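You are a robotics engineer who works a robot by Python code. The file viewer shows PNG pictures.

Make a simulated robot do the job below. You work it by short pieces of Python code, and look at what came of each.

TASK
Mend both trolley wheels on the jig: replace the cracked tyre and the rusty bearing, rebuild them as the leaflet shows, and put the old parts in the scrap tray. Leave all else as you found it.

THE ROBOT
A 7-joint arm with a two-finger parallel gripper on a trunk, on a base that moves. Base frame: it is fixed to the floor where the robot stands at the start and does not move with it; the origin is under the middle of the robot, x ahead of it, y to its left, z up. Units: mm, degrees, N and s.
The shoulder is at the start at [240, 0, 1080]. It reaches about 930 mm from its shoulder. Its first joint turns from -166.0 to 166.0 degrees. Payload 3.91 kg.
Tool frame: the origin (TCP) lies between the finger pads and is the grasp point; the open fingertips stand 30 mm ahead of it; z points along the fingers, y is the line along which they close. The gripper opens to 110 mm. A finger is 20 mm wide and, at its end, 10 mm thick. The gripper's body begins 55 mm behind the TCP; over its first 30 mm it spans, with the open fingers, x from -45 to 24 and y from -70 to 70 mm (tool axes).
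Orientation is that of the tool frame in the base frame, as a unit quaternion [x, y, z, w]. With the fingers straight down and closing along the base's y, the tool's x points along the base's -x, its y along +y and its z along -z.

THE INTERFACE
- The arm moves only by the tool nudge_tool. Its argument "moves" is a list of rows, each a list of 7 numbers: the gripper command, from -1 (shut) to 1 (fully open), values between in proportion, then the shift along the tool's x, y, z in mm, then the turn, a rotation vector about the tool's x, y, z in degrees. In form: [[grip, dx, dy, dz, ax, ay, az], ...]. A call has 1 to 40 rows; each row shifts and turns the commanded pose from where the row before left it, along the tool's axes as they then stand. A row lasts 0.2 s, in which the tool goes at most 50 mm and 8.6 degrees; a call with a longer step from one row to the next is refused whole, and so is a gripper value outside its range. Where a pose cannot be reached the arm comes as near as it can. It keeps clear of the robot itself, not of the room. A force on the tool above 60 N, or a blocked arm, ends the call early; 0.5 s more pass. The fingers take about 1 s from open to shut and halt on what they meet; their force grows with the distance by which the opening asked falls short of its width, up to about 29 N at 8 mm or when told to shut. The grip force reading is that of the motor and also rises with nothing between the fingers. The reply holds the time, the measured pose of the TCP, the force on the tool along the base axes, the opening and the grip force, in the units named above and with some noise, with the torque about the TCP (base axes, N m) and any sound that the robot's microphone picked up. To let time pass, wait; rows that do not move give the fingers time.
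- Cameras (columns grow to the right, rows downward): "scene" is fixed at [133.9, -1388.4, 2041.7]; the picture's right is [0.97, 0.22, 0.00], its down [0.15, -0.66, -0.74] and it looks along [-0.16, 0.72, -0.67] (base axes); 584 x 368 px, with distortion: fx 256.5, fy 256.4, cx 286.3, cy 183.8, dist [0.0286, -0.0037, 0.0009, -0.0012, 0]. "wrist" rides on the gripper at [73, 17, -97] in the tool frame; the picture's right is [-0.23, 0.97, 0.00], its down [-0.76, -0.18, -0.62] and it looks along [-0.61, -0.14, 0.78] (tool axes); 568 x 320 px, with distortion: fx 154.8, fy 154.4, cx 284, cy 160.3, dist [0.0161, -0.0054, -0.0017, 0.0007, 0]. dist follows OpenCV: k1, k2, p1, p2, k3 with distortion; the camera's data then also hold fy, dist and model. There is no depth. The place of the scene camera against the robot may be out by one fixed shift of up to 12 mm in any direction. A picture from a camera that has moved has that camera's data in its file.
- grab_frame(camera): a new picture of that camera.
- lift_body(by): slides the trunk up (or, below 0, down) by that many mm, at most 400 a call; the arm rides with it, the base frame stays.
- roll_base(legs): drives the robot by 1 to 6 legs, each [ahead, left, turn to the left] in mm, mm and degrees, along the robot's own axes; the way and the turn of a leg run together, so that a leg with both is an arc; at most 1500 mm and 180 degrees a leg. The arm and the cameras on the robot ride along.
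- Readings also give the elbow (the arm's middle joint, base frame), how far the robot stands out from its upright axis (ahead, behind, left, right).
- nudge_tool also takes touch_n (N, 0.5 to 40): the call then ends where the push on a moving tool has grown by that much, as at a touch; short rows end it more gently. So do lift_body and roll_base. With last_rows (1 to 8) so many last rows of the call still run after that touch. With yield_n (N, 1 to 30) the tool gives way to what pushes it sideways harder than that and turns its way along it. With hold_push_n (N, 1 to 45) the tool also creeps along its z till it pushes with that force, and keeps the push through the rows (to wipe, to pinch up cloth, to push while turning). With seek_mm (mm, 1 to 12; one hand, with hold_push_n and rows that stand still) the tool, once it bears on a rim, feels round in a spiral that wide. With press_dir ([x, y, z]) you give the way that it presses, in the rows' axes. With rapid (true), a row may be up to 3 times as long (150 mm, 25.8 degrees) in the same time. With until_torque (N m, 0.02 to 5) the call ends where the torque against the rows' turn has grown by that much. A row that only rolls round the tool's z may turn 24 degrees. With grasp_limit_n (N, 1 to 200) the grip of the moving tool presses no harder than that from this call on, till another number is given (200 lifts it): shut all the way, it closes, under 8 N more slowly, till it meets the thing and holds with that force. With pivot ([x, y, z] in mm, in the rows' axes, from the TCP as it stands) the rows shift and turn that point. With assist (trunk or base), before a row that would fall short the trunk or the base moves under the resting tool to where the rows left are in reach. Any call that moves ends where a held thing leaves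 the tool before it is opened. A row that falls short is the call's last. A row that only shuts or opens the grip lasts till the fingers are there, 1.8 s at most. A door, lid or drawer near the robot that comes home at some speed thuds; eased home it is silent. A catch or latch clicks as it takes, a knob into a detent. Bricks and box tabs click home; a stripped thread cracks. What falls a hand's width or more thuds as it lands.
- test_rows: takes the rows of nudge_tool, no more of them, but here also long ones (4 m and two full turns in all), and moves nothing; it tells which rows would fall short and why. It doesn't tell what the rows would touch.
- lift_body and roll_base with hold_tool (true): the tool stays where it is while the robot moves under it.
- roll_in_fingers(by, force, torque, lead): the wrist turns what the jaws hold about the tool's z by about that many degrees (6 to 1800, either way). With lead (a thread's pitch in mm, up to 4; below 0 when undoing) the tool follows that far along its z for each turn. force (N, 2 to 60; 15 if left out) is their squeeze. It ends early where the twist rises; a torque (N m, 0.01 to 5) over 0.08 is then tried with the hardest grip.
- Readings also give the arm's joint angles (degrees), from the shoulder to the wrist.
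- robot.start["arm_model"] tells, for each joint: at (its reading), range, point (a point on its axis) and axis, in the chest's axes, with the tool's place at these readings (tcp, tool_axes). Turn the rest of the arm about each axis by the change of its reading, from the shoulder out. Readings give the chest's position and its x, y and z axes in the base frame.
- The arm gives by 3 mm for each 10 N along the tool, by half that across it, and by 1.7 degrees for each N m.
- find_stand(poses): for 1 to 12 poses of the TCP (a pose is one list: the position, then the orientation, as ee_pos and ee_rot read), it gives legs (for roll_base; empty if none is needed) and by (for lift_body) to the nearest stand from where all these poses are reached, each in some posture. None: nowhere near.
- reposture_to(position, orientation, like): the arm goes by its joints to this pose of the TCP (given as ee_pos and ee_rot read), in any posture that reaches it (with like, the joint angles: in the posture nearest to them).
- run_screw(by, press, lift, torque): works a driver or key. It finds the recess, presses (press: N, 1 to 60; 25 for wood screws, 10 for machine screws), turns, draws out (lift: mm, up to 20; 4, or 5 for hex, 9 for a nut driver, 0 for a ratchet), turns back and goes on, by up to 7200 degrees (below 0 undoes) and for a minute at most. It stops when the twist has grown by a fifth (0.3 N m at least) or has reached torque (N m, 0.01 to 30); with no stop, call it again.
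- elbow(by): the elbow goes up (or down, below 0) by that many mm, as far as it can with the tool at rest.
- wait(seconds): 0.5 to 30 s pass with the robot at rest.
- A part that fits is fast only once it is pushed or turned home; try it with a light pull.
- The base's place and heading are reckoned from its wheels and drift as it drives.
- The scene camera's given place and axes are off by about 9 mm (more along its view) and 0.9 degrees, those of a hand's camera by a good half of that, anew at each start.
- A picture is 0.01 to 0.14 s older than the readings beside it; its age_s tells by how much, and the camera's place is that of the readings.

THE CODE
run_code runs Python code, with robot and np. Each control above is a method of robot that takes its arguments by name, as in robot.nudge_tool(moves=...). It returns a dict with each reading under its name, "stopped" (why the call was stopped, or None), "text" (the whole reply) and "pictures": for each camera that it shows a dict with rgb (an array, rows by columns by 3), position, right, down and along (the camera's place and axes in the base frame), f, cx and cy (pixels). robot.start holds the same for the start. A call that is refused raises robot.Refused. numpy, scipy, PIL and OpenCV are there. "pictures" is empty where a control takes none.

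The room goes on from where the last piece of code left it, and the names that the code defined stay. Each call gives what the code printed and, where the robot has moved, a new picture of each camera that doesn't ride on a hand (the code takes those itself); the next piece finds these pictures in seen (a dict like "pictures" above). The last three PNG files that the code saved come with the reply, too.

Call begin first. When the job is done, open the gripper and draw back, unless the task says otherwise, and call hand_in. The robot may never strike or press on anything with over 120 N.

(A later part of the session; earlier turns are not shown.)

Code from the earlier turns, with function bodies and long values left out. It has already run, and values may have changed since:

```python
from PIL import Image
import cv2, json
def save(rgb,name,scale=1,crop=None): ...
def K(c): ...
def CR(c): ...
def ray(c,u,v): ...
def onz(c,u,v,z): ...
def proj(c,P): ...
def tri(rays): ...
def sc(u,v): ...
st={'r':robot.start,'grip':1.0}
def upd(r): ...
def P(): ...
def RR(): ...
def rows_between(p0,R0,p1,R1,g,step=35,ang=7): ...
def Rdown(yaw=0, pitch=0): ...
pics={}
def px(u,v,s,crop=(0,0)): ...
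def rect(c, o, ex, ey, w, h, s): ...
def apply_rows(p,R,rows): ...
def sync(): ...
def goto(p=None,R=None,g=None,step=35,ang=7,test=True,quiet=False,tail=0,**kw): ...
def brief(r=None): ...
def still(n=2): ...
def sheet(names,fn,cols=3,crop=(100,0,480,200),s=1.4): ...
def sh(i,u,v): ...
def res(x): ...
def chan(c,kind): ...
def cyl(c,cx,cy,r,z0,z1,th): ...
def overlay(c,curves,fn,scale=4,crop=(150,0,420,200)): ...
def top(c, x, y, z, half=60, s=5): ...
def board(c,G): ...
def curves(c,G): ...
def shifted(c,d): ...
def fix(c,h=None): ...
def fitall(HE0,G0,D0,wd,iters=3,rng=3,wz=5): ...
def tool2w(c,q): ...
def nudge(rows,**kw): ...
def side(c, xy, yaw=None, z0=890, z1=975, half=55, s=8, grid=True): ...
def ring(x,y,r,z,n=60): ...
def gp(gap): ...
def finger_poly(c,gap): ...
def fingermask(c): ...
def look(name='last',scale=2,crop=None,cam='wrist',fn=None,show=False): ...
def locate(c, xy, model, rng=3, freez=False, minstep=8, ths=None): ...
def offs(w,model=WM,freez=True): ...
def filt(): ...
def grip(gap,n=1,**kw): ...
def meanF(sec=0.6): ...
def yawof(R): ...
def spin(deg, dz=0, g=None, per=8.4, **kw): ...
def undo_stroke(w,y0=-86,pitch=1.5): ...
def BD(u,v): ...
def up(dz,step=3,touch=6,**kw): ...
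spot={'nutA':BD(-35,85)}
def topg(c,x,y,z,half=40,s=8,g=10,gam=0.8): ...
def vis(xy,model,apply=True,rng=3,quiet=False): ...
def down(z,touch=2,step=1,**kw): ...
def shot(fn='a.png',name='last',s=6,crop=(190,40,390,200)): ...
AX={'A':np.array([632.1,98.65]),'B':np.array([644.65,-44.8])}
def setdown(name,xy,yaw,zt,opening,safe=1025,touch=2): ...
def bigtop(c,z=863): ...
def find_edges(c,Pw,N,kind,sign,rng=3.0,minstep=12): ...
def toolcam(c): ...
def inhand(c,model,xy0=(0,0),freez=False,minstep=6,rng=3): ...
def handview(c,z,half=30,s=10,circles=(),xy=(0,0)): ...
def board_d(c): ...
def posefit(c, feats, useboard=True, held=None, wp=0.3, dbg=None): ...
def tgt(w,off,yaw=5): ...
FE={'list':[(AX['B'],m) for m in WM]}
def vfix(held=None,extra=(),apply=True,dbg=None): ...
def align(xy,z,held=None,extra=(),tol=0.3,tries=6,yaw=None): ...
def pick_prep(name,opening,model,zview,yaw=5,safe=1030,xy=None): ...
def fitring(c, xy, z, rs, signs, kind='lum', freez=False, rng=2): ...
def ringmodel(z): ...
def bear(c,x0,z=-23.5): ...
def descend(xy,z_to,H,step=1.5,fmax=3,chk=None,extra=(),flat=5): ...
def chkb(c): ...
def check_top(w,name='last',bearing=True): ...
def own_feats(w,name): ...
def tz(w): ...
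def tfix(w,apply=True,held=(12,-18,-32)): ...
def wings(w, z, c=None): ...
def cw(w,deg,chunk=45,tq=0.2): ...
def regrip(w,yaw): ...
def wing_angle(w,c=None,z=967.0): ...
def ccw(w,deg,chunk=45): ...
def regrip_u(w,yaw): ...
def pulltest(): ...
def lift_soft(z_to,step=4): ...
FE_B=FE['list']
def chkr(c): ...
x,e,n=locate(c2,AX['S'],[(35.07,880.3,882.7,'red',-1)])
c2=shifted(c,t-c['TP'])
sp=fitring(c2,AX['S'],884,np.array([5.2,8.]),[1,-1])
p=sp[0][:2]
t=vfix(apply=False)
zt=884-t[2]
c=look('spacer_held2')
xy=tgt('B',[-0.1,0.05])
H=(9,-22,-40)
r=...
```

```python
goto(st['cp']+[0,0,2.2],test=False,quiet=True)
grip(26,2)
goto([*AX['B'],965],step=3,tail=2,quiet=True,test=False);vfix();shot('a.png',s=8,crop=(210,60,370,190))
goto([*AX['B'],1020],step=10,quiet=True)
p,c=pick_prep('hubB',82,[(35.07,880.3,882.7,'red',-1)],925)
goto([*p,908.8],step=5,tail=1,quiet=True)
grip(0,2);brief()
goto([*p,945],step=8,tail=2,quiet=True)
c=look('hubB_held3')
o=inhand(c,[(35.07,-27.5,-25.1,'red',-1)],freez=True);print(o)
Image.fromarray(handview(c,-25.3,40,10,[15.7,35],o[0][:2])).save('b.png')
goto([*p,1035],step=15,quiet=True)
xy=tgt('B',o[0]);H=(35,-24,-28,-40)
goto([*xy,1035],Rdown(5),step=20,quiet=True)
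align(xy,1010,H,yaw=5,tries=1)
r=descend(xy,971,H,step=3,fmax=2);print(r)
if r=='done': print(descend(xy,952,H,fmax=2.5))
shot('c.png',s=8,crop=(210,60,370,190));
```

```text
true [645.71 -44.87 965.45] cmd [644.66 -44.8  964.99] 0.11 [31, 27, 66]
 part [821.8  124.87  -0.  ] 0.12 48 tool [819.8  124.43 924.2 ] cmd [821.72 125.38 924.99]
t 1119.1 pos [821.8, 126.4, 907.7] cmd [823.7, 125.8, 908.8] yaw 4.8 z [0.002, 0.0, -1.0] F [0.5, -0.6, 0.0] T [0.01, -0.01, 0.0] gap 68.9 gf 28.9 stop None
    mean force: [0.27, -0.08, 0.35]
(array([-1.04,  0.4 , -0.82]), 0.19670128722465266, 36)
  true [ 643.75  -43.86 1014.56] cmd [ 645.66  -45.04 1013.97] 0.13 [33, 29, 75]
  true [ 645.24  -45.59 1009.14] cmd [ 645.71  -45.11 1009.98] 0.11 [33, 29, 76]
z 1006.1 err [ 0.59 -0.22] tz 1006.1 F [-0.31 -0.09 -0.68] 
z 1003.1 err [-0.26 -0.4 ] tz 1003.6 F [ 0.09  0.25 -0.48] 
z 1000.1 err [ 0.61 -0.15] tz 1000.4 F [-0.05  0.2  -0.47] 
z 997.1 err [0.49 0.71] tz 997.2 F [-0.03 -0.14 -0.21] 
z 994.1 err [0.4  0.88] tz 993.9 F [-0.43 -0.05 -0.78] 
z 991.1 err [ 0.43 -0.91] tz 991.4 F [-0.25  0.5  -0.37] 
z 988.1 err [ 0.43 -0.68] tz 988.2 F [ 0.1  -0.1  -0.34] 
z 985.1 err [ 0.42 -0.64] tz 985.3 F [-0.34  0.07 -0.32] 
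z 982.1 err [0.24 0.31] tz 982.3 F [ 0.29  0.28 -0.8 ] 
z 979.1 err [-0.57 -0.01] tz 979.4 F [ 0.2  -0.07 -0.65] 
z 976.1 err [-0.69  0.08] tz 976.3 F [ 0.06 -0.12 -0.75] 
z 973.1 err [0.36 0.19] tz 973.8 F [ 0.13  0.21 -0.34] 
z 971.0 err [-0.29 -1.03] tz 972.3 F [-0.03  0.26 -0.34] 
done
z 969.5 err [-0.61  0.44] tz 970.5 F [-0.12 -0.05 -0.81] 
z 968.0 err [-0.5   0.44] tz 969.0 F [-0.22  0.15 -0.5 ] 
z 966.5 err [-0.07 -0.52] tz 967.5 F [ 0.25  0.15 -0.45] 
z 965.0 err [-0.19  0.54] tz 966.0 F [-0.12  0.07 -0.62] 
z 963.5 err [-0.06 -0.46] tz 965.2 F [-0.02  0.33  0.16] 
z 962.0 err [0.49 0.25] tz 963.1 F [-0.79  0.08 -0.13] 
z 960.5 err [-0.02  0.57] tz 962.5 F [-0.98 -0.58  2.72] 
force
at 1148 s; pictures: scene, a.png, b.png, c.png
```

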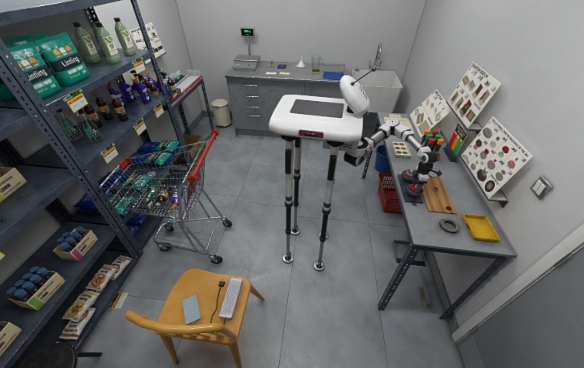

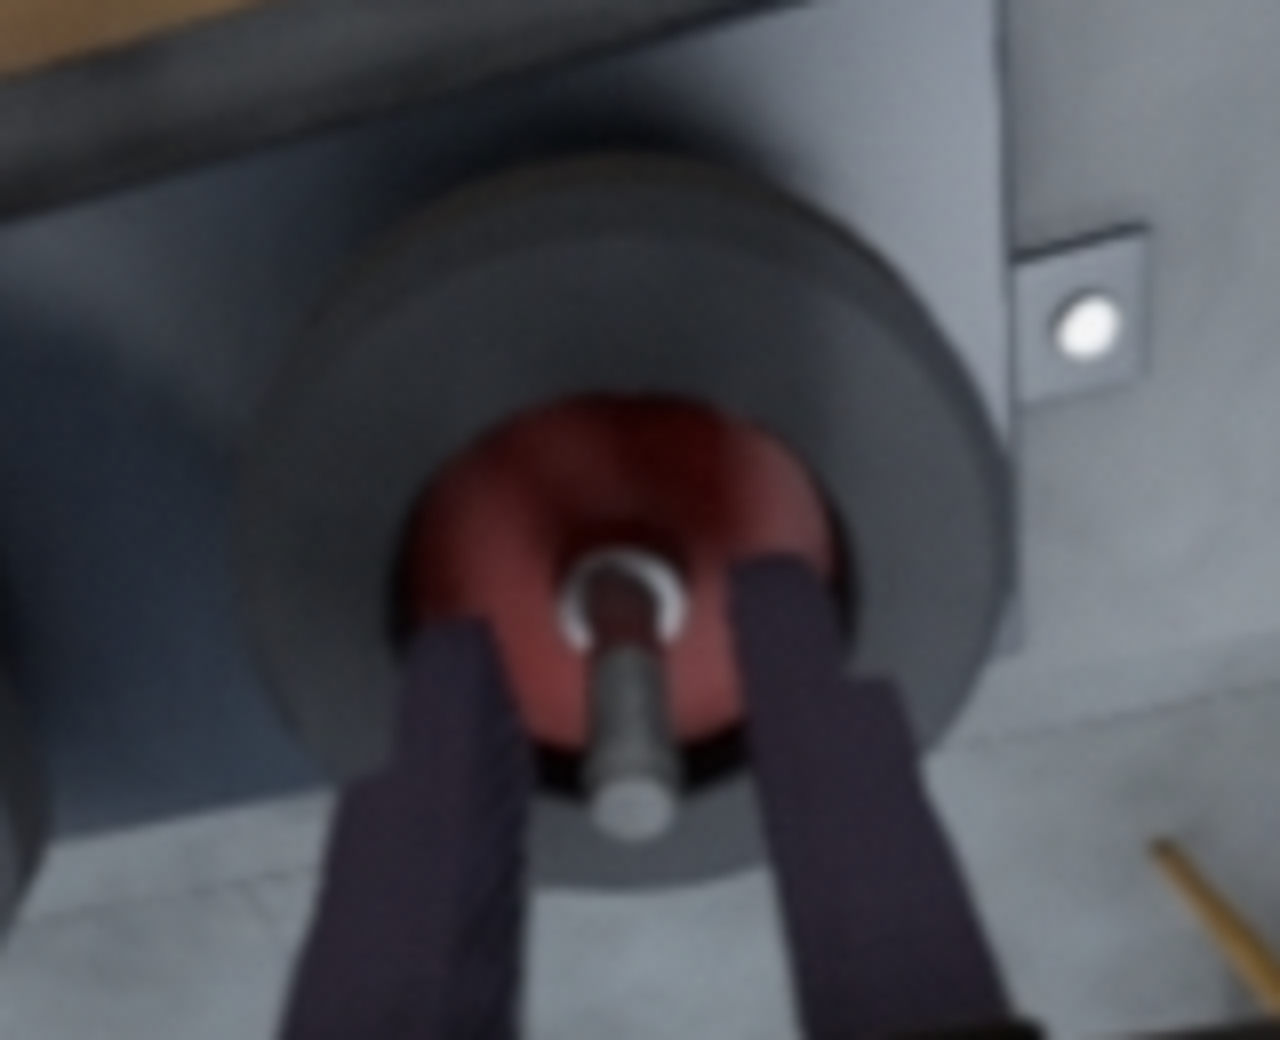

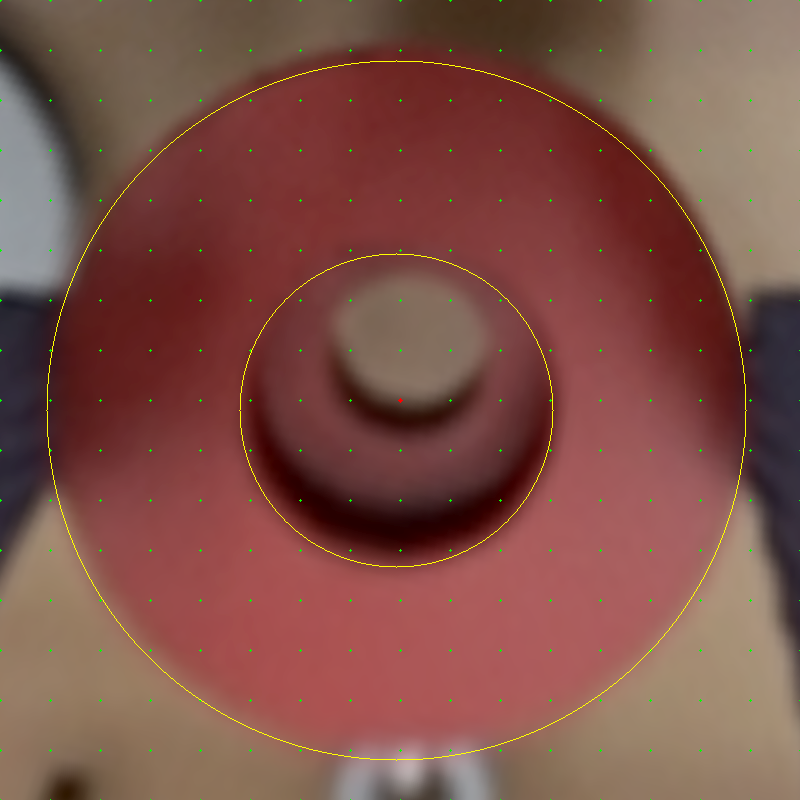

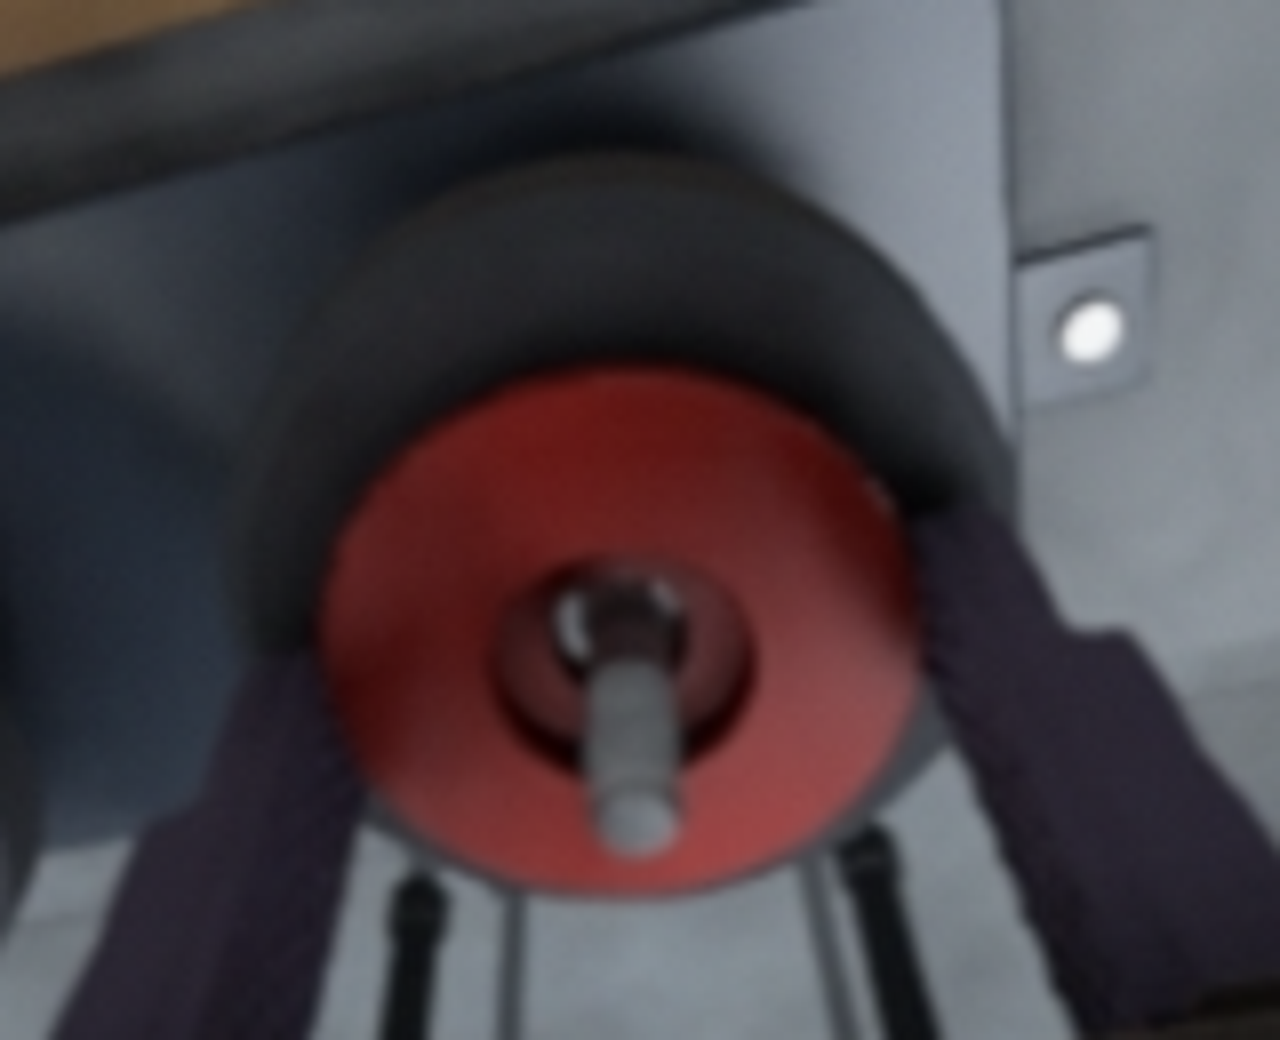

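```python
xy=tgt('B',[-0.15,0.05])
goto([*xy,964],test=False,tail=2,quiet=True);vfix(H)
print(descend(xy,952,H,step=1.2,fmax=2.5))
shot('c.png',s=8,crop=(210,60,370,190));
```

```text
true [645.18 -44.59 964.8 ] cmd [644.8  -44.84 964.  ] 0.14 [31, 27, 66]
z 963.6 err [0.43 0.3 ] tz 964.4 F [-0.02 -0.04 -0.83] 
z 962.4 err [-0.6   0.06] tz 962.4 F [-0.44 -0.02 -0.32] 
z 961.2 err [0.47 0.32] tz 961.1 F [0.15 0.23 0.26] 
z 960.0 err [0.01 0.1 ] tz 959.5 F [-0.13 -0.39 -0.03] 
z 958.8 err [ 0.01 -0.01] tz 958.6 F [ 0.   -0.16 -0.43] 
z 957.6 err [-0.07 -0.02] tz 957.4 F [-0.19  0.04 -0.64] 
z 956.4 err [ 0.17 -0.84] tz 956.9 F [ 0.53  0.25 -0.16] 
z 955.2 err [-0.22 -1.11] tz 957.1 F [1.21 0.76 2.38] 
z 954.0 err [-0.14 -1.02] tz 957.0 F [0.44 0.4  7.07] 
force
at 1159 s; pictures: scene, c.png
```

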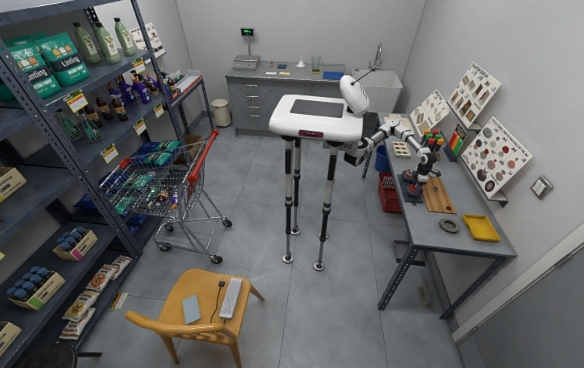

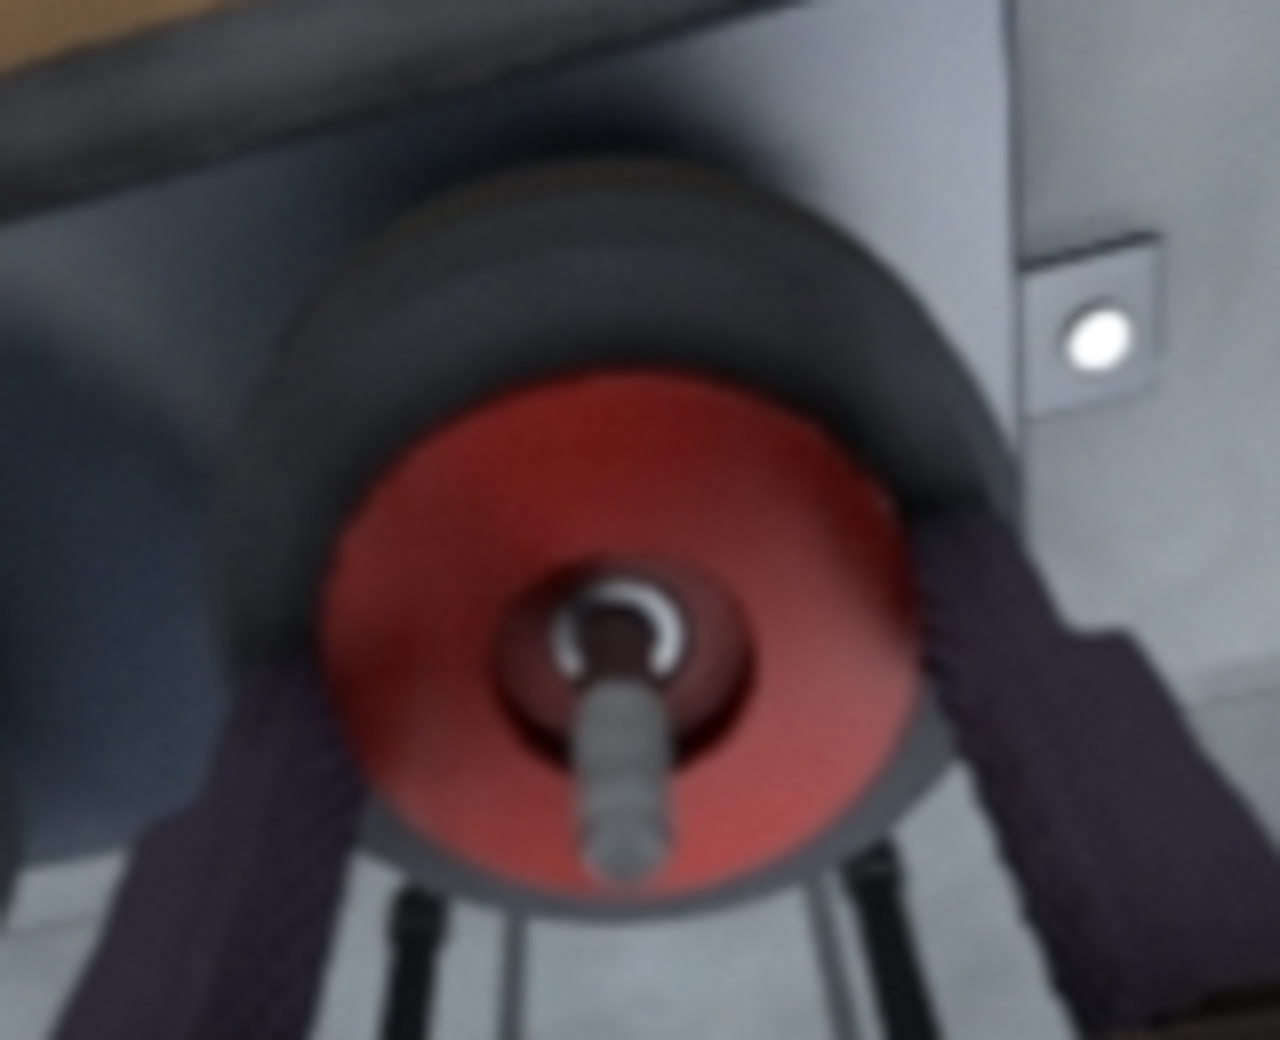

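```python
for i in range(6):
    goto([*xy,959.2 if i%2==0 else 957.6],test=False,tail=2,quiet=True);t=vfix(H)
    if np.linalg.norm(t[:2]-xy)<0.35 and t[2]<958.5: break
print(meanF())
grip(82,2)
goto([*AX['B'],972],step=5,tail=2,quiet=True);t=vfix()
c=shot('a.png',s=8,crop=(210,60,370,190));c2=shifted(c,t-c['TP']);c2['TP']=t
print(locate(c2,AX['B'],[(35.07,928.2,930.6,'red',-1)],freez=True),locate(c2,AX['B'],[(35.07,928.2,930.6,'red',-1)]))
a=topg(c2,*AX['B'],930.8,22,16,5);cv2.circle(a,(352,352),int(15.6*16),(255,255,0),1);Image.fromarray(a).save('b.png')
goto([*AX['B'],1020],step=15,quiet=True)
spot['newb']=np.array([799.95,47.6]);FE['list']=[(spot['newb'],m) for m in ringmodel(877.3)]
goto([*spot['newb'],1020],Rdown(5),g=gp(42),quiet=True)
goto([*spot['newb'],915],step=25,tail=2,quiet=True);vfix()
descend(spot['newb'],903,None,step=4)
t=vfix(apply=False)
grip(0,2);brief()
goto([*spot['newb'],940],step=8,tail=2,quiet=True)
c=look('newb_held');off,e,n=bear(c,(0,0),877.3-t[2]);print(877.3-t[2],off,e,n)
shot('c.png',s=8,crop=(210,60,370,190));
```

```text
true [644.49 -45.6  958.5 ] cmd [644.8  -44.84 959.2 ] 0.11 [31, 25, 65]
  true [644.31 -44.45 958.28] cmd [644.8  -44.84 957.6 ] 0.15 [31, 26, 65]
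  true [645.2  -44.21 959.26] cmd [644.8  -44.84 959.2 ] 0.12 [31, 27, 65]
  true [644.57 -45.48 957.3 ] cmd [644.8  -44.84 957.6 ] 0.17 [31, 24, 64]
  true [644.48 -44.42 959.08] cmd [644.8  -44.84 959.2 ] 0.12 [31, 26, 65]
  true [645.42 -45.05 957.13] cmd [644.8  -44.84 957.6 ] 0.11 [31, 25, 65]
[-0.62 -0.26  0.26]
  true [645.39 -45.26 972.09] cmd [644.66 -44.8  971.99] 0.12 [31, 27, 67]
(array([645.14, -45.1 ,   0.32]), 0.14841732345636638, 48) (array([644.99, -45.08,   0.  ]), 0.12670658861483436, 48)
  true [799.95  49.35 914.29] cmd [799.95  47.62 915.  ] 0.12 [48, 48, 104]
z 910.3 err [-0.47 -0.32] tz 911.1 F [-0.41  0.05 -0.23] 
z 906.3 err [-0.61 -0.33] tz 906.5 F [ 0.13 -0.3  -0.02] 
z 903.0 err [0.36 0.02] tz 903.3 F [ 0.1  -0.09 -0.04] 
  true [800.32  47.62 903.3 ] cmd [800.13  47.61 903.01] 0.1 [48, 48, 77]
t 1174.1 pos [800.1, 48.0, 904.2] cmd [800.1, 47.6, 903.0] yaw 5.0 z [0.0, -0.002, -1.0] F [0.2, 0.6, 0.1] T [0.02, 0.02, 0.03] gap 26.9 gf 29.0 stop None
    mean force: [0.0, 0.07, 0.34]
-26.003940619347645 [ -0.5    0.05 -26.4 ] 0.07465365832290075 80
at 1176 s; pictures: scene, a.png, b.png, c.png
```

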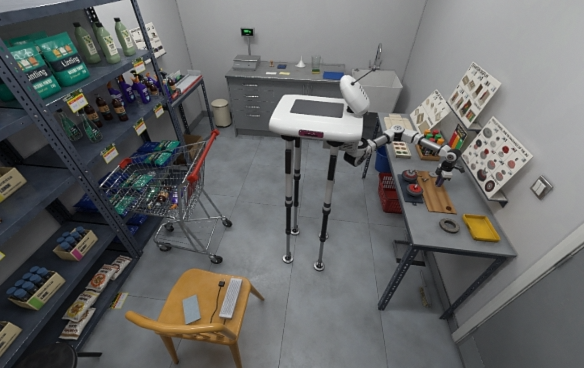

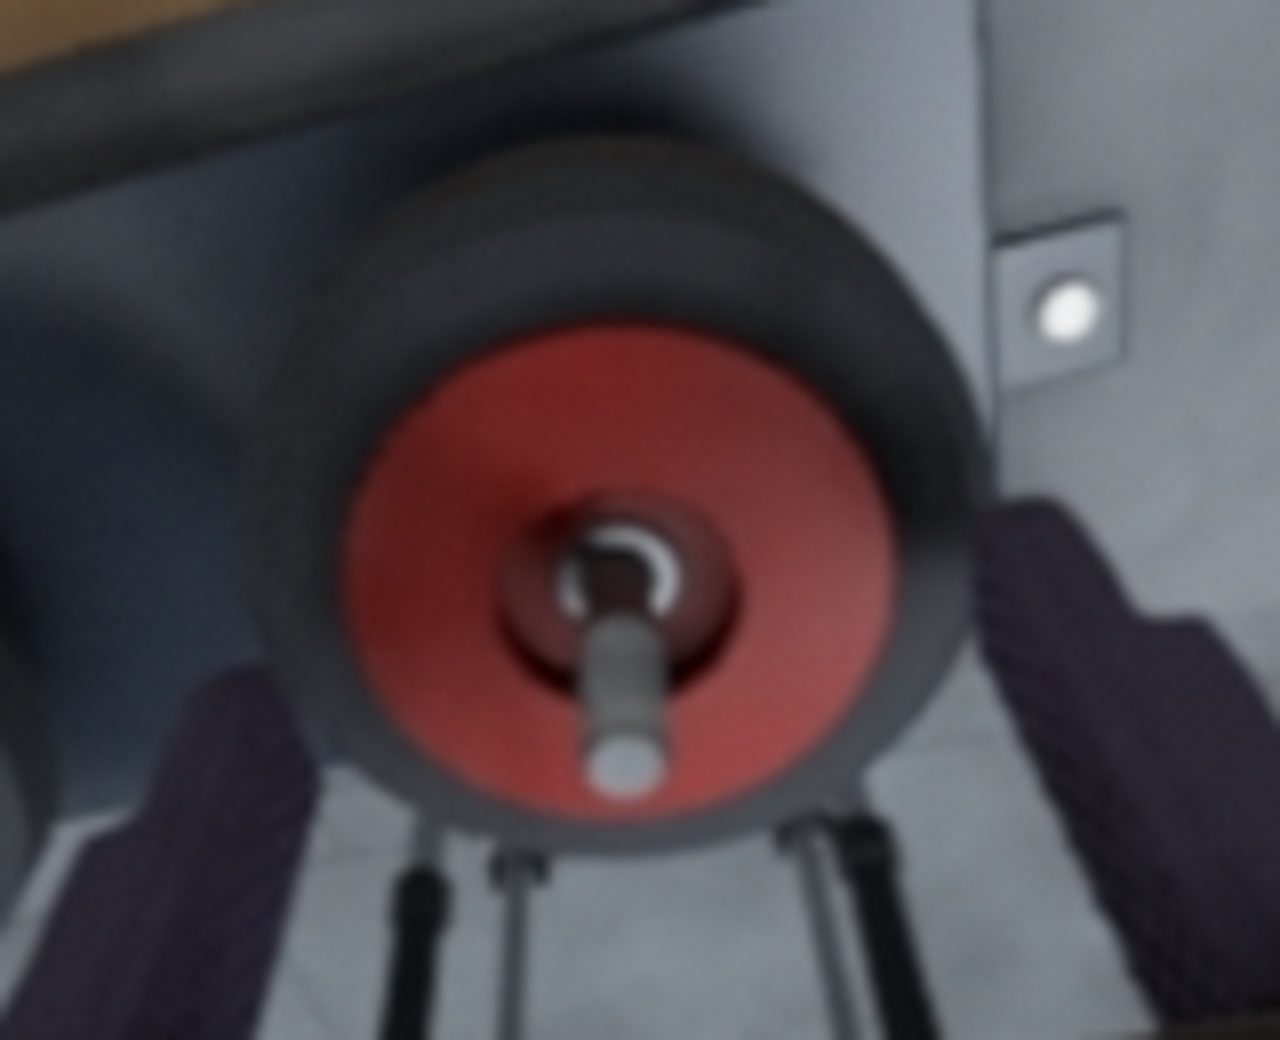

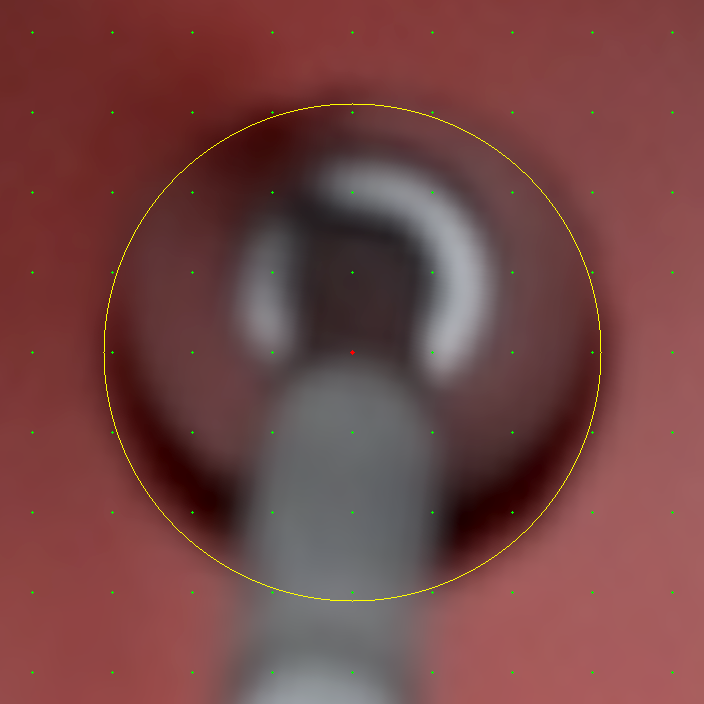

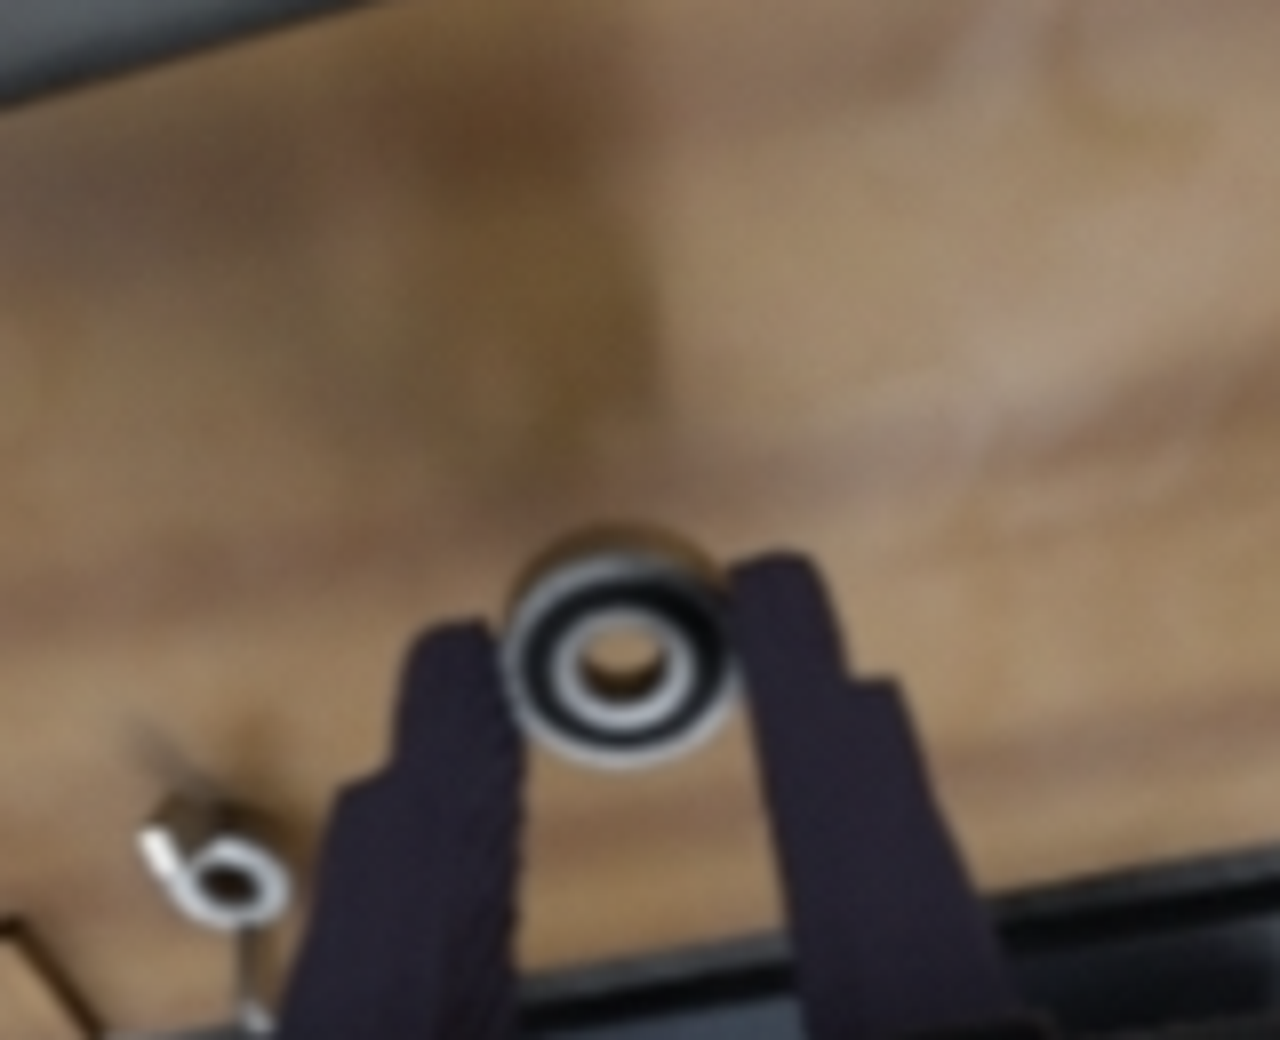

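```python
FE['list']=FE_B
goto([*spot['newb'],1028],step=20,quiet=True)
xy=tgt('B',[-0.35,0.05]);H=(16,-25,-36)
goto([*xy,1028],Rdown(5),step=25,quiet=True)
align(xy,1006,H,yaw=5,tries=1)
r=descend(xy,991,H,fmax=2,flat=4);print(r)
if r=='done':
    r=descend(xy,970,H,step=3,fmax=3,flat=6);print(r)
    if r=='done': print(descend(xy,957,H,step=1.2,fmax=2.0,flat=6))
shot('a.png',s=8,crop=(210,60,370,190));
```

```text
true [ 644.16  -44.82 1011.25] cmd [ 644.98  -44.81 1010.02] 0.15 [33, 29, 75]
  true [ 645.45  -45.38 1006.16] cmd [ 645.    -44.84 1006.01] 0.14 [33, 29, 75]
z 1004.7 err [0.36 0.31] tz 1004.5 F [ 0.17  0.12 -0.44] 
z 1003.2 err [-0.6  -0.11] tz 1002.4 F [-0.33 -0.32 -0.72] 
z 1001.7 err [0.4  0.21] tz 1001.2 F [-0.28 -0.33 -0.49] 
z 1000.2 err [0.31 0.07] tz 1000.3 F [-0.11  0.   -0.32] 
z 998.7 err [0.36 0.17] tz 998.1 F [ 0.26  0.01 -0.24] 
z 997.2 err [0.25 0.2 ] tz 996.9 F [ 0.27 -0.03  0.07] 
z 995.7 err [ 0.13 -0.25] tz 995.5 F [-0.74  0.5  -0.03] 
z 994.2 err [ 0.25 -0.58] tz 994.3 F [ 0.37  0.04 -0.38] 
z 992.7 err [-0.08  0.45] tz 992.6 F [-0.06 -0.05 -0.4 ] 
z 991.2 err [-0.04  0.39] tz 991.3 F [-0.22  0.   -0.42] 
done
z 988.2 err [-0.14 -0.45] tz 988.2 F [ 0.26  0.63 -0.51] 
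z 985.2 err [-0.11 -0.63] tz 985.9 F [-0.06  0.08  0.07] 
z 982.2 err [-0.23  0.41] tz 982.6 F [-0.18 -0.46 -0.46] 
z 979.2 err [-0.22  0.46] tz 979.0 F [-0.15 -0.37 -0.19] 
z 976.2 err [ 0.05 -0.36] tz 975.6 F [ 0.4  -0.01 -0.12] 
z 973.2 err [-0.05 -0.48] tz 973.2 F [-0.04  0.16 -0.51] 
z 970.2 err [-0.16  0.27] tz 969.2 F [ 0.04 -0.74 -0.23] 
done
z 968.9 err [-0.15  0.28] tz 968.1 F [-0.39 -0.23 -0.47] 
z 967.7 err [ 0.4  -0.01] tz 967.3 F [-0.54 -0.45 -0.42] 
z 966.5 err [0.38 0.3 ] tz 965.6 F [ 0.27 -0.45 -0.13] 
z 965.3 err [-0.02  0.1 ] tz 964.2 F [-0.12 -0.04 -0.55] 
z 964.1 err [0.16 0.1 ] tz 963.0 F [-0.04  0.5  -0.52] 
z 962.9 err [0.01 0.15] tz 961.8 F [-0.29  0.21 -0.13] 
z 961.7 err [0.07 0.04] tz 961.0 F [0.01 0.26 0.53] 
z 960.5 err [0.07 0.1 ] tz 961.0 F [-0.27  0.42  0.31] 
z 959.3 err [0.08 0.02] tz 961.0 F [-0.18 -0.04  2.67] 
force
at 1208 s; pictures: scene, a.png
```

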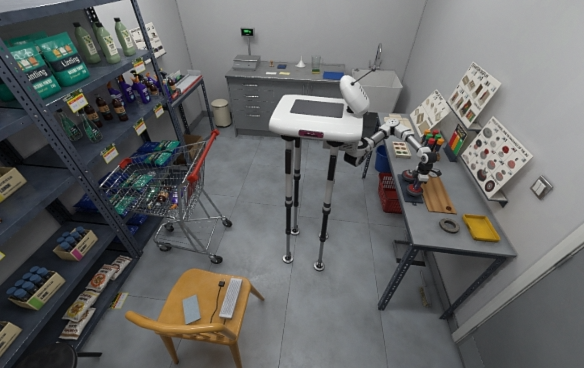

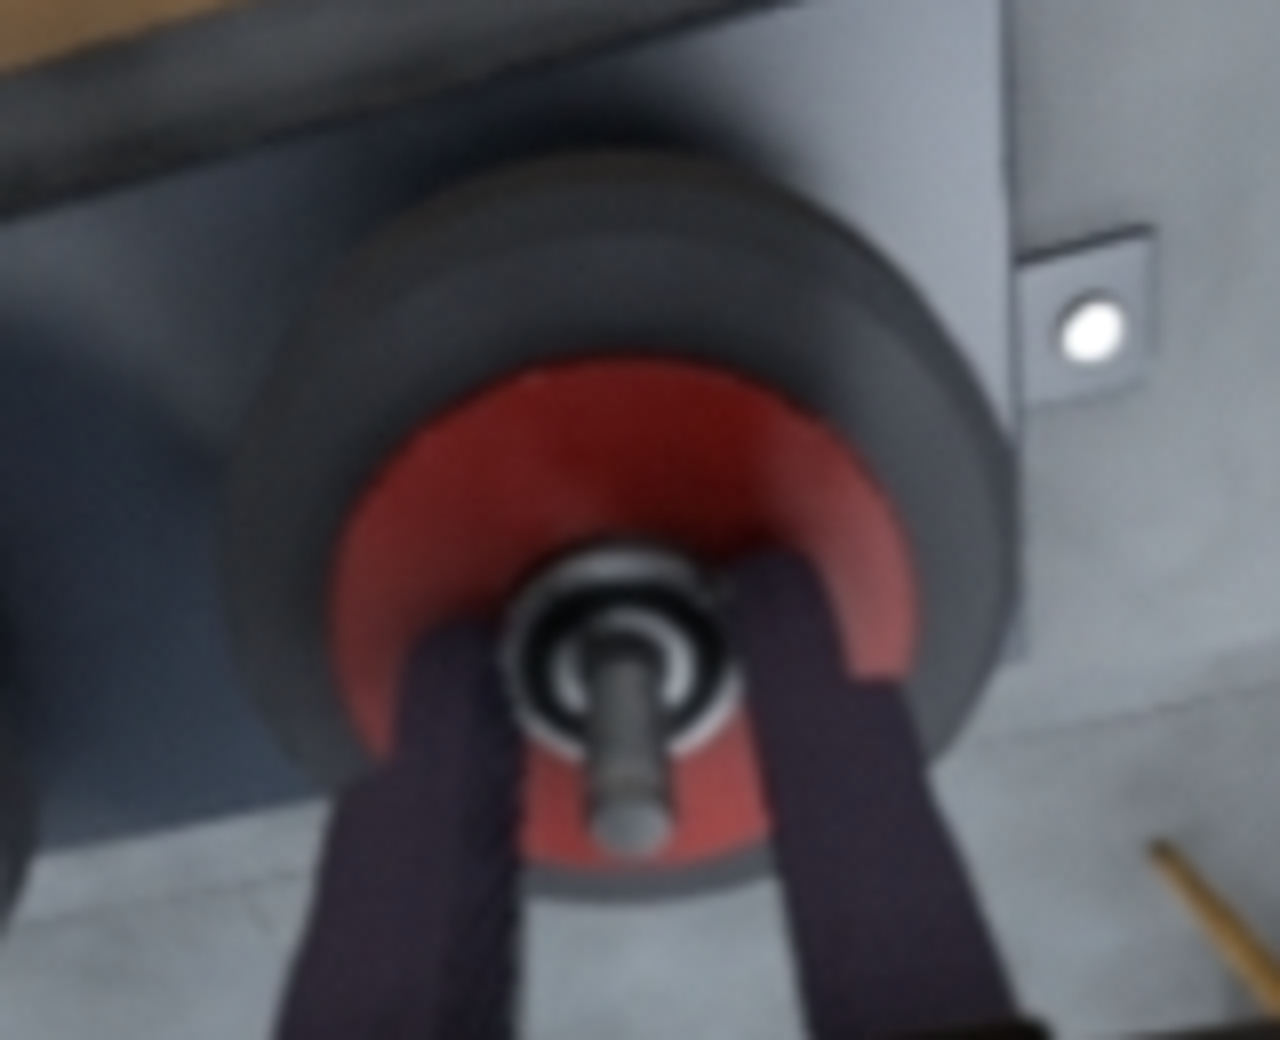

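```python
goto(st['cp']+[0,0,1.5],test=False,quiet=True)
grip(42,2)
goto([*AX['B'],968],step=4,tail=2,quiet=True);vfix()
check_top('B')
grip(17,2)
print(descend(AX['B'],958,None,step=1.2,fmax=2.5))
goto([*AX['B'],975],step=4,tail=2,quiet=True,g=gp(70));vfix()
check_top('B');shot('a.png',s=8,crop=(210,60,370,190))
p,c=pick_prep('guardB',70,[(28,868.5,874.3,'wood',1)],915)
goto([*p,903],step=5,quiet=True)
down(894,2)
grip(0,2);brief()
goto([*p,940],step=8,tail=2,quiet=True)
c=look('guardB_held2')
print('rim',inhand(c,[(27.93,-28.8,-23.3,'wood',1)],freez=True),inhand(c,[(27.93,-28.8,-23.3,'wood',1)]),'hole',fitring(toolcam(c),[0,0],-23.3,np.array([5.7]),[1]))
Image.fromarray(np.hstack([handview(fix(pics[n]),-23.3,35,10,[5.7,28]) for n in ('guardA_held2','guardB_held2')])).save('b.png')
```

```text
true [644.47 -45.06 968.39] cmd [644.65 -44.79 967.99] 0.17 [32, 27, 66]
last flange (array([644.35, -44.65,  -0.94]), 0.1360669065804828, 30)
   bearing (array([644.08, -44.88,   0.01]), 0.0837877338961732, 82)
z 967.2 err [-0.01 -0.37] tz 967.2 F [-0.16  0.47  0.1 ] 
z 966.0 err [-0.23  0.71] tz 966.0 F [ 0.19 -0.01 -0.02] 
z 964.8 err [ 0.03 -0.19] tz 965.0 F [ 0.49 -0.15 -0.23] 
z 963.6 err [ 0.02 -0.06] tz 962.8 F [-0.25 -0.04 -0.07] 
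z 962.4 err [-0.12 -0.06] tz 962.0 F [-0.12 -0.15  0.31] 
z 961.2 err [-0.02 -0.25] tz 962.1 F [0.25 0.34 5.14] 
force
  true [645.2  -44.85 974.51] cmd [644.66 -44.8  974.98] 0.18 [33, 27, 68]
last flange (array([644.68, -44.72,  -0.74]), 0.09033956232207008, 47)
   bearing (array([644.06, -44.78,  -0.29]), 0.082133085649835, 86)
 part [812.33 203.93   0.  ] 0.25 40 tool [814.26 202.66 914.89] cmd [814.83 203.08 915.  ]
t 1226.1 pos [812.2, 204.7, 897.1] cmd [812.9, 204.4, 897.1] yaw 5.0 z [0.002, -0.002, -1.0] F [-0.9, -0.3, -0.1] T [0.01, -0.01, -0.02] gap 70.0 gf 0.1 stop stopped in row 7: the force on the tool changed by as much as was asked; the commanded pose now lies on the row's line, as far along as the tool got
    stopped in row 7: the force on the tool changed by as much as was asked; the commanded pose now lies on the row's line, as far along as the tool got
t 1227.3 pos [812.2, 204.7, 897.1] cmd [812.7, 204.5, 897.1] yaw 5.0 z [0.002, -0.002, -1.0] F [-0.2, -0.3, -0.5] T [-0.01, 0.03, 0.02] gap 54.9 gf 29.0 stop None
    mean force: [0.16, -0.28, 0.04]
rim (array([1.16, 0.04, 0.86]), 0.1389492441576106, 32) (array([0.72, 0.11, 0.  ]), 0.2440323646700789, 32) hole (array([ 1.19, -0.17,  6.04]), 0.13, 31)
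at 1229 s; pictures: scene, a.png, b.png
```

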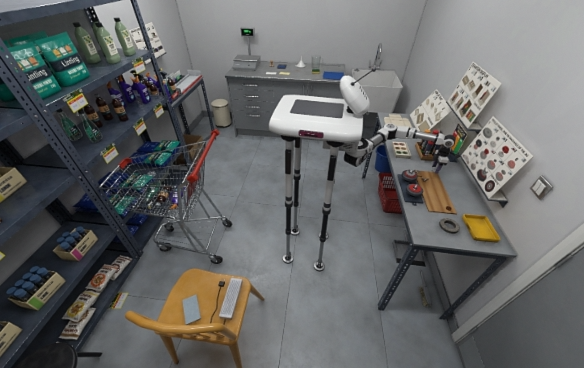

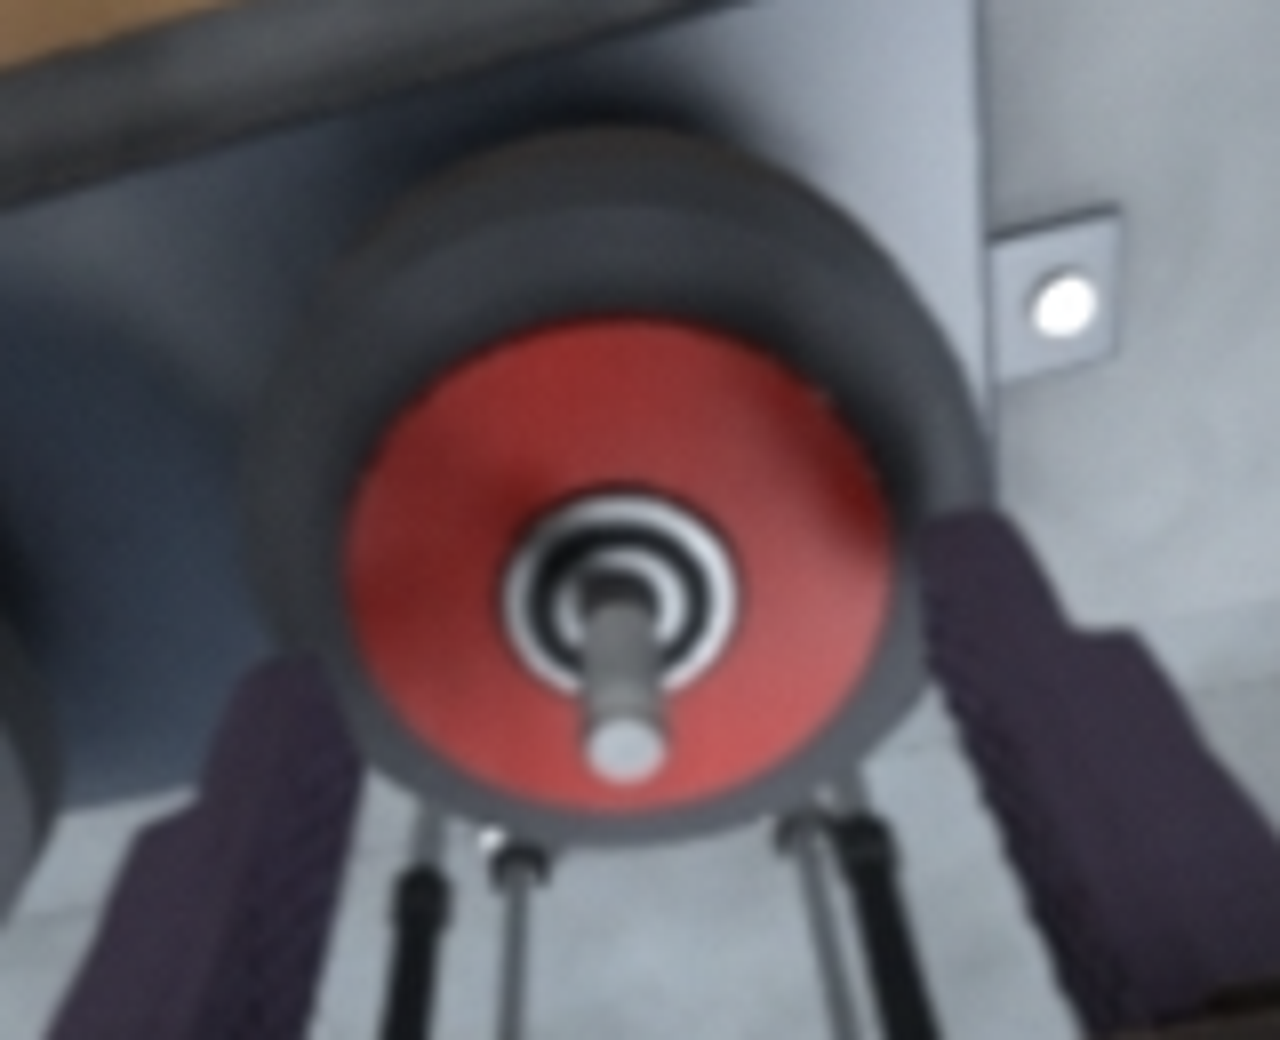

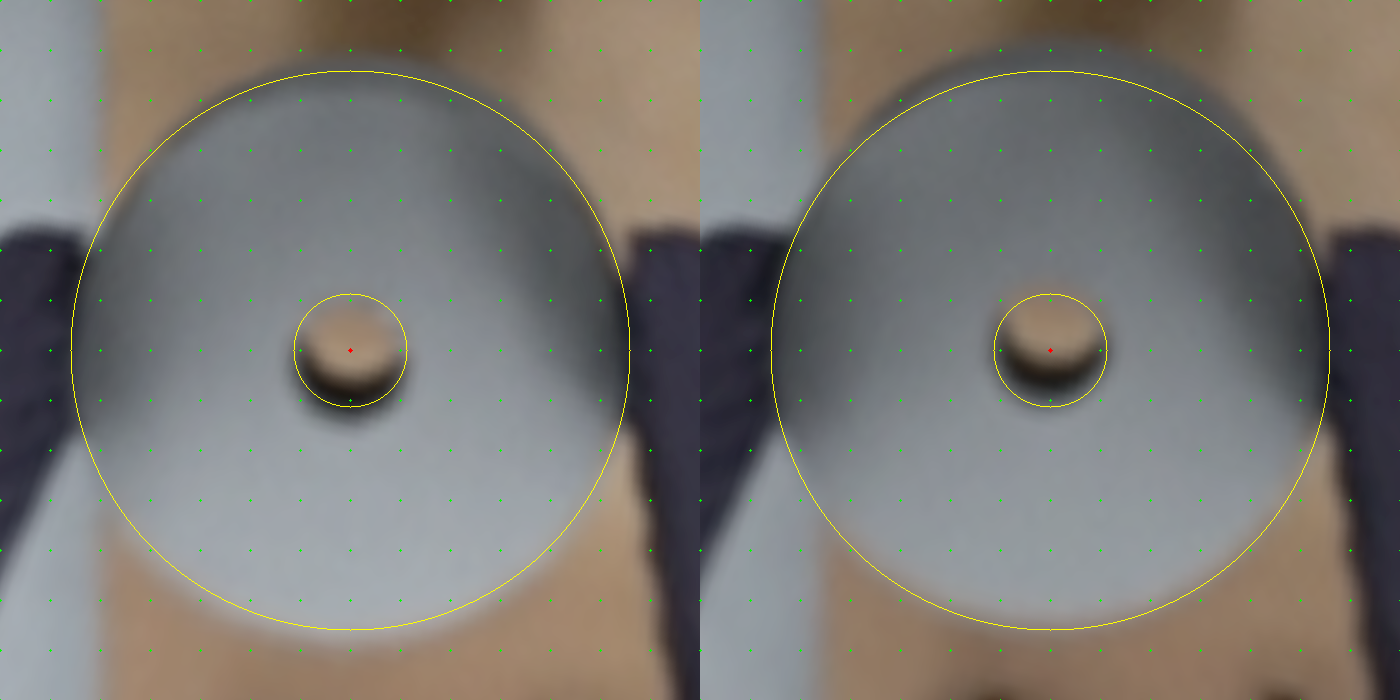

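```python
goto([*p,1025],step=20,quiet=True)
xy=tgt('B',[1.45,-0.05]);H=(30,-23,-30)
goto([*xy,1025],Rdown(5),step=25,quiet=True)
align(xy,1001,H,yaw=5,tries=1)
r=descend(xy,986,H,fmax=2,flat=4);print(r)
assert r=='done'
r=descend(xy,968,H,step=3);print(r)
assert r=='done'
print(descend(xy,957,H,fmax=2.2))
t=vfix(H,apply=False);shot('a.png',s=8,crop=(210,60,370,190))
assert t[2]<962.8
goto(st['cp']+[0,0,2],test=False,quiet=True)
grip(70,2)
goto([*AX['B'],975],step=8,tail=2,quiet=True);vfix()
p,c=pick_prep('washB',36,[(13,876.5,879,'wood',1)],920,safe=1015)
goto([*p,905.3],step=4,tail=2,quiet=True)
c=look();tw=posefit(c,[])[0];print(tw,c['TP'])
grip(0,2);brief()
goto([*p,960],step=8,tail=2,quiet=True)
goto([*BD(20,-60),960],Rdown(5),step=30,tail=2,quiet=True)
c=look('washB_held3');zt=879.2-0.5*(tw[2]+905.3)
print(zt,fitring(toolcam(c),[0,0],zt,np.array([5.7]),[-1],'wood'))
Image.fromarray(np.hstack([handview(fix(pics['washA_held3']),-25.7,20,14,[5.7,13],(1.3,0)),handview(c,zt,20,14,[5.7,13])])).save('b.png')
```

```text
true [ 642.89  -44.67 1006.86] cmd [ 643.14  -44.88 1005.11] 0.14 [33, 29, 75]
  true [ 642.91  -45.41 1000.87] cmd [ 643.2   -44.88 1000.99] 0.15 [33, 29, 73]
z 999.4 err [-0.16 -0.64] tz 999.7 F [0.03 0.18 0.16] 
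z 997.9 err [ 0.93 -0.31] tz 997.6 F [ 0.38  0.27 -0.1 ] 
z 996.4 err [0.5  0.51] tz 996.8 F [ 0.16  0.14 -0.23] 
z 994.9 err [0.08 0.23] tz 994.3 F [-0.01 -0.13 -0.28] 
z 993.4 err [0.1 0.4] tz 992.8 F [-0.07  0.15 -0.3 ] 
z 991.9 err [ 0.34 -0.55] tz 991.5 F [ 0.17  0.35 -0.39] 
z 990.4 err [0.09 0.36] tz 989.5 F [ 0.14 -0.34 -0.18] 
z 988.9 err [0.08 0.66] tz 987.9 F [ 0.1  -0.11 -0.3 ] 
z 987.4 err [0.19 0.41] tz 987.0 F [ 0.03  0.02 -0.53] 
z 986.0 err [0.11 0.38] tz 985.4 F [-0.05  0.18 -0.14] 
done
z 983.0 err [0.09 0.14] tz 982.5 F [-0.02  0.11  0.05] 
z 980.0 err [-0.49 -0.24] tz 979.4 F [ 1.05  0.2  -0.39] 
z 977.0 err [-0.4  -0.02] tz 976.8 F [-0.11  0.09 -0.18] 
z 974.0 err [-0.46 -0.09] tz 973.6 F [-0.35  0.07 -0.29] 
z 971.0 err [-0.34 -0.36] tz 971.0 F [-0.17  0.13 -0.14] 
z 968.0 err [-0.45 -0.08] tz 968.1 F [ 0.04 -0.5  -0.25] 
done
z 966.5 err [ 0.03 -1.12] tz 966.4 F [ 0.62  0.75 -1.02] 
z 965.0 err [-0.25 -0.05] tz 964.8 F [-0.02 -0.34 -0.41] 
z 963.5 err [ 0.82 -0.54] tz 962.8 F [-0.56  0.62 -0.52] 
z 962.0 err [0.55 0.22] tz 962.5 F [ 0.63 -0.81  2.35] 
force
  true [643.76 -44.68 962.54] cmd [643.2  -44.88 962.  ] 0.14 [31, 26, 65]
  true [644.37 -45.82 974.84] cmd [644.62 -44.8  974.99] 0.1 [32, 27, 68]
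 part [714.41 209.93  -0.  ] 0.23 46 tool [712.13 209.1  919.37] cmd [714.74 209.49 919.98]
[716.74 210.95 903.51] [716.44 211.7  903.88]
t 1265.1 pos [716.1, 211.7, 903.9] cmd [717.0, 210.3, 905.3] yaw 4.9 z [0.002, -0.002, -1.0] F [-0.2, 0.2, 0.2] T [0.01, -0.01, 0.03] gap 25.1 gf 28.7 stop None
    mean force: [-0.08, -0.06, 0.26]
-25.206296654802145 (array([-2.14,  0.06,  5.06]), 0.09, 49)
at 1269 s; pictures: scene, a.png, b.png
```

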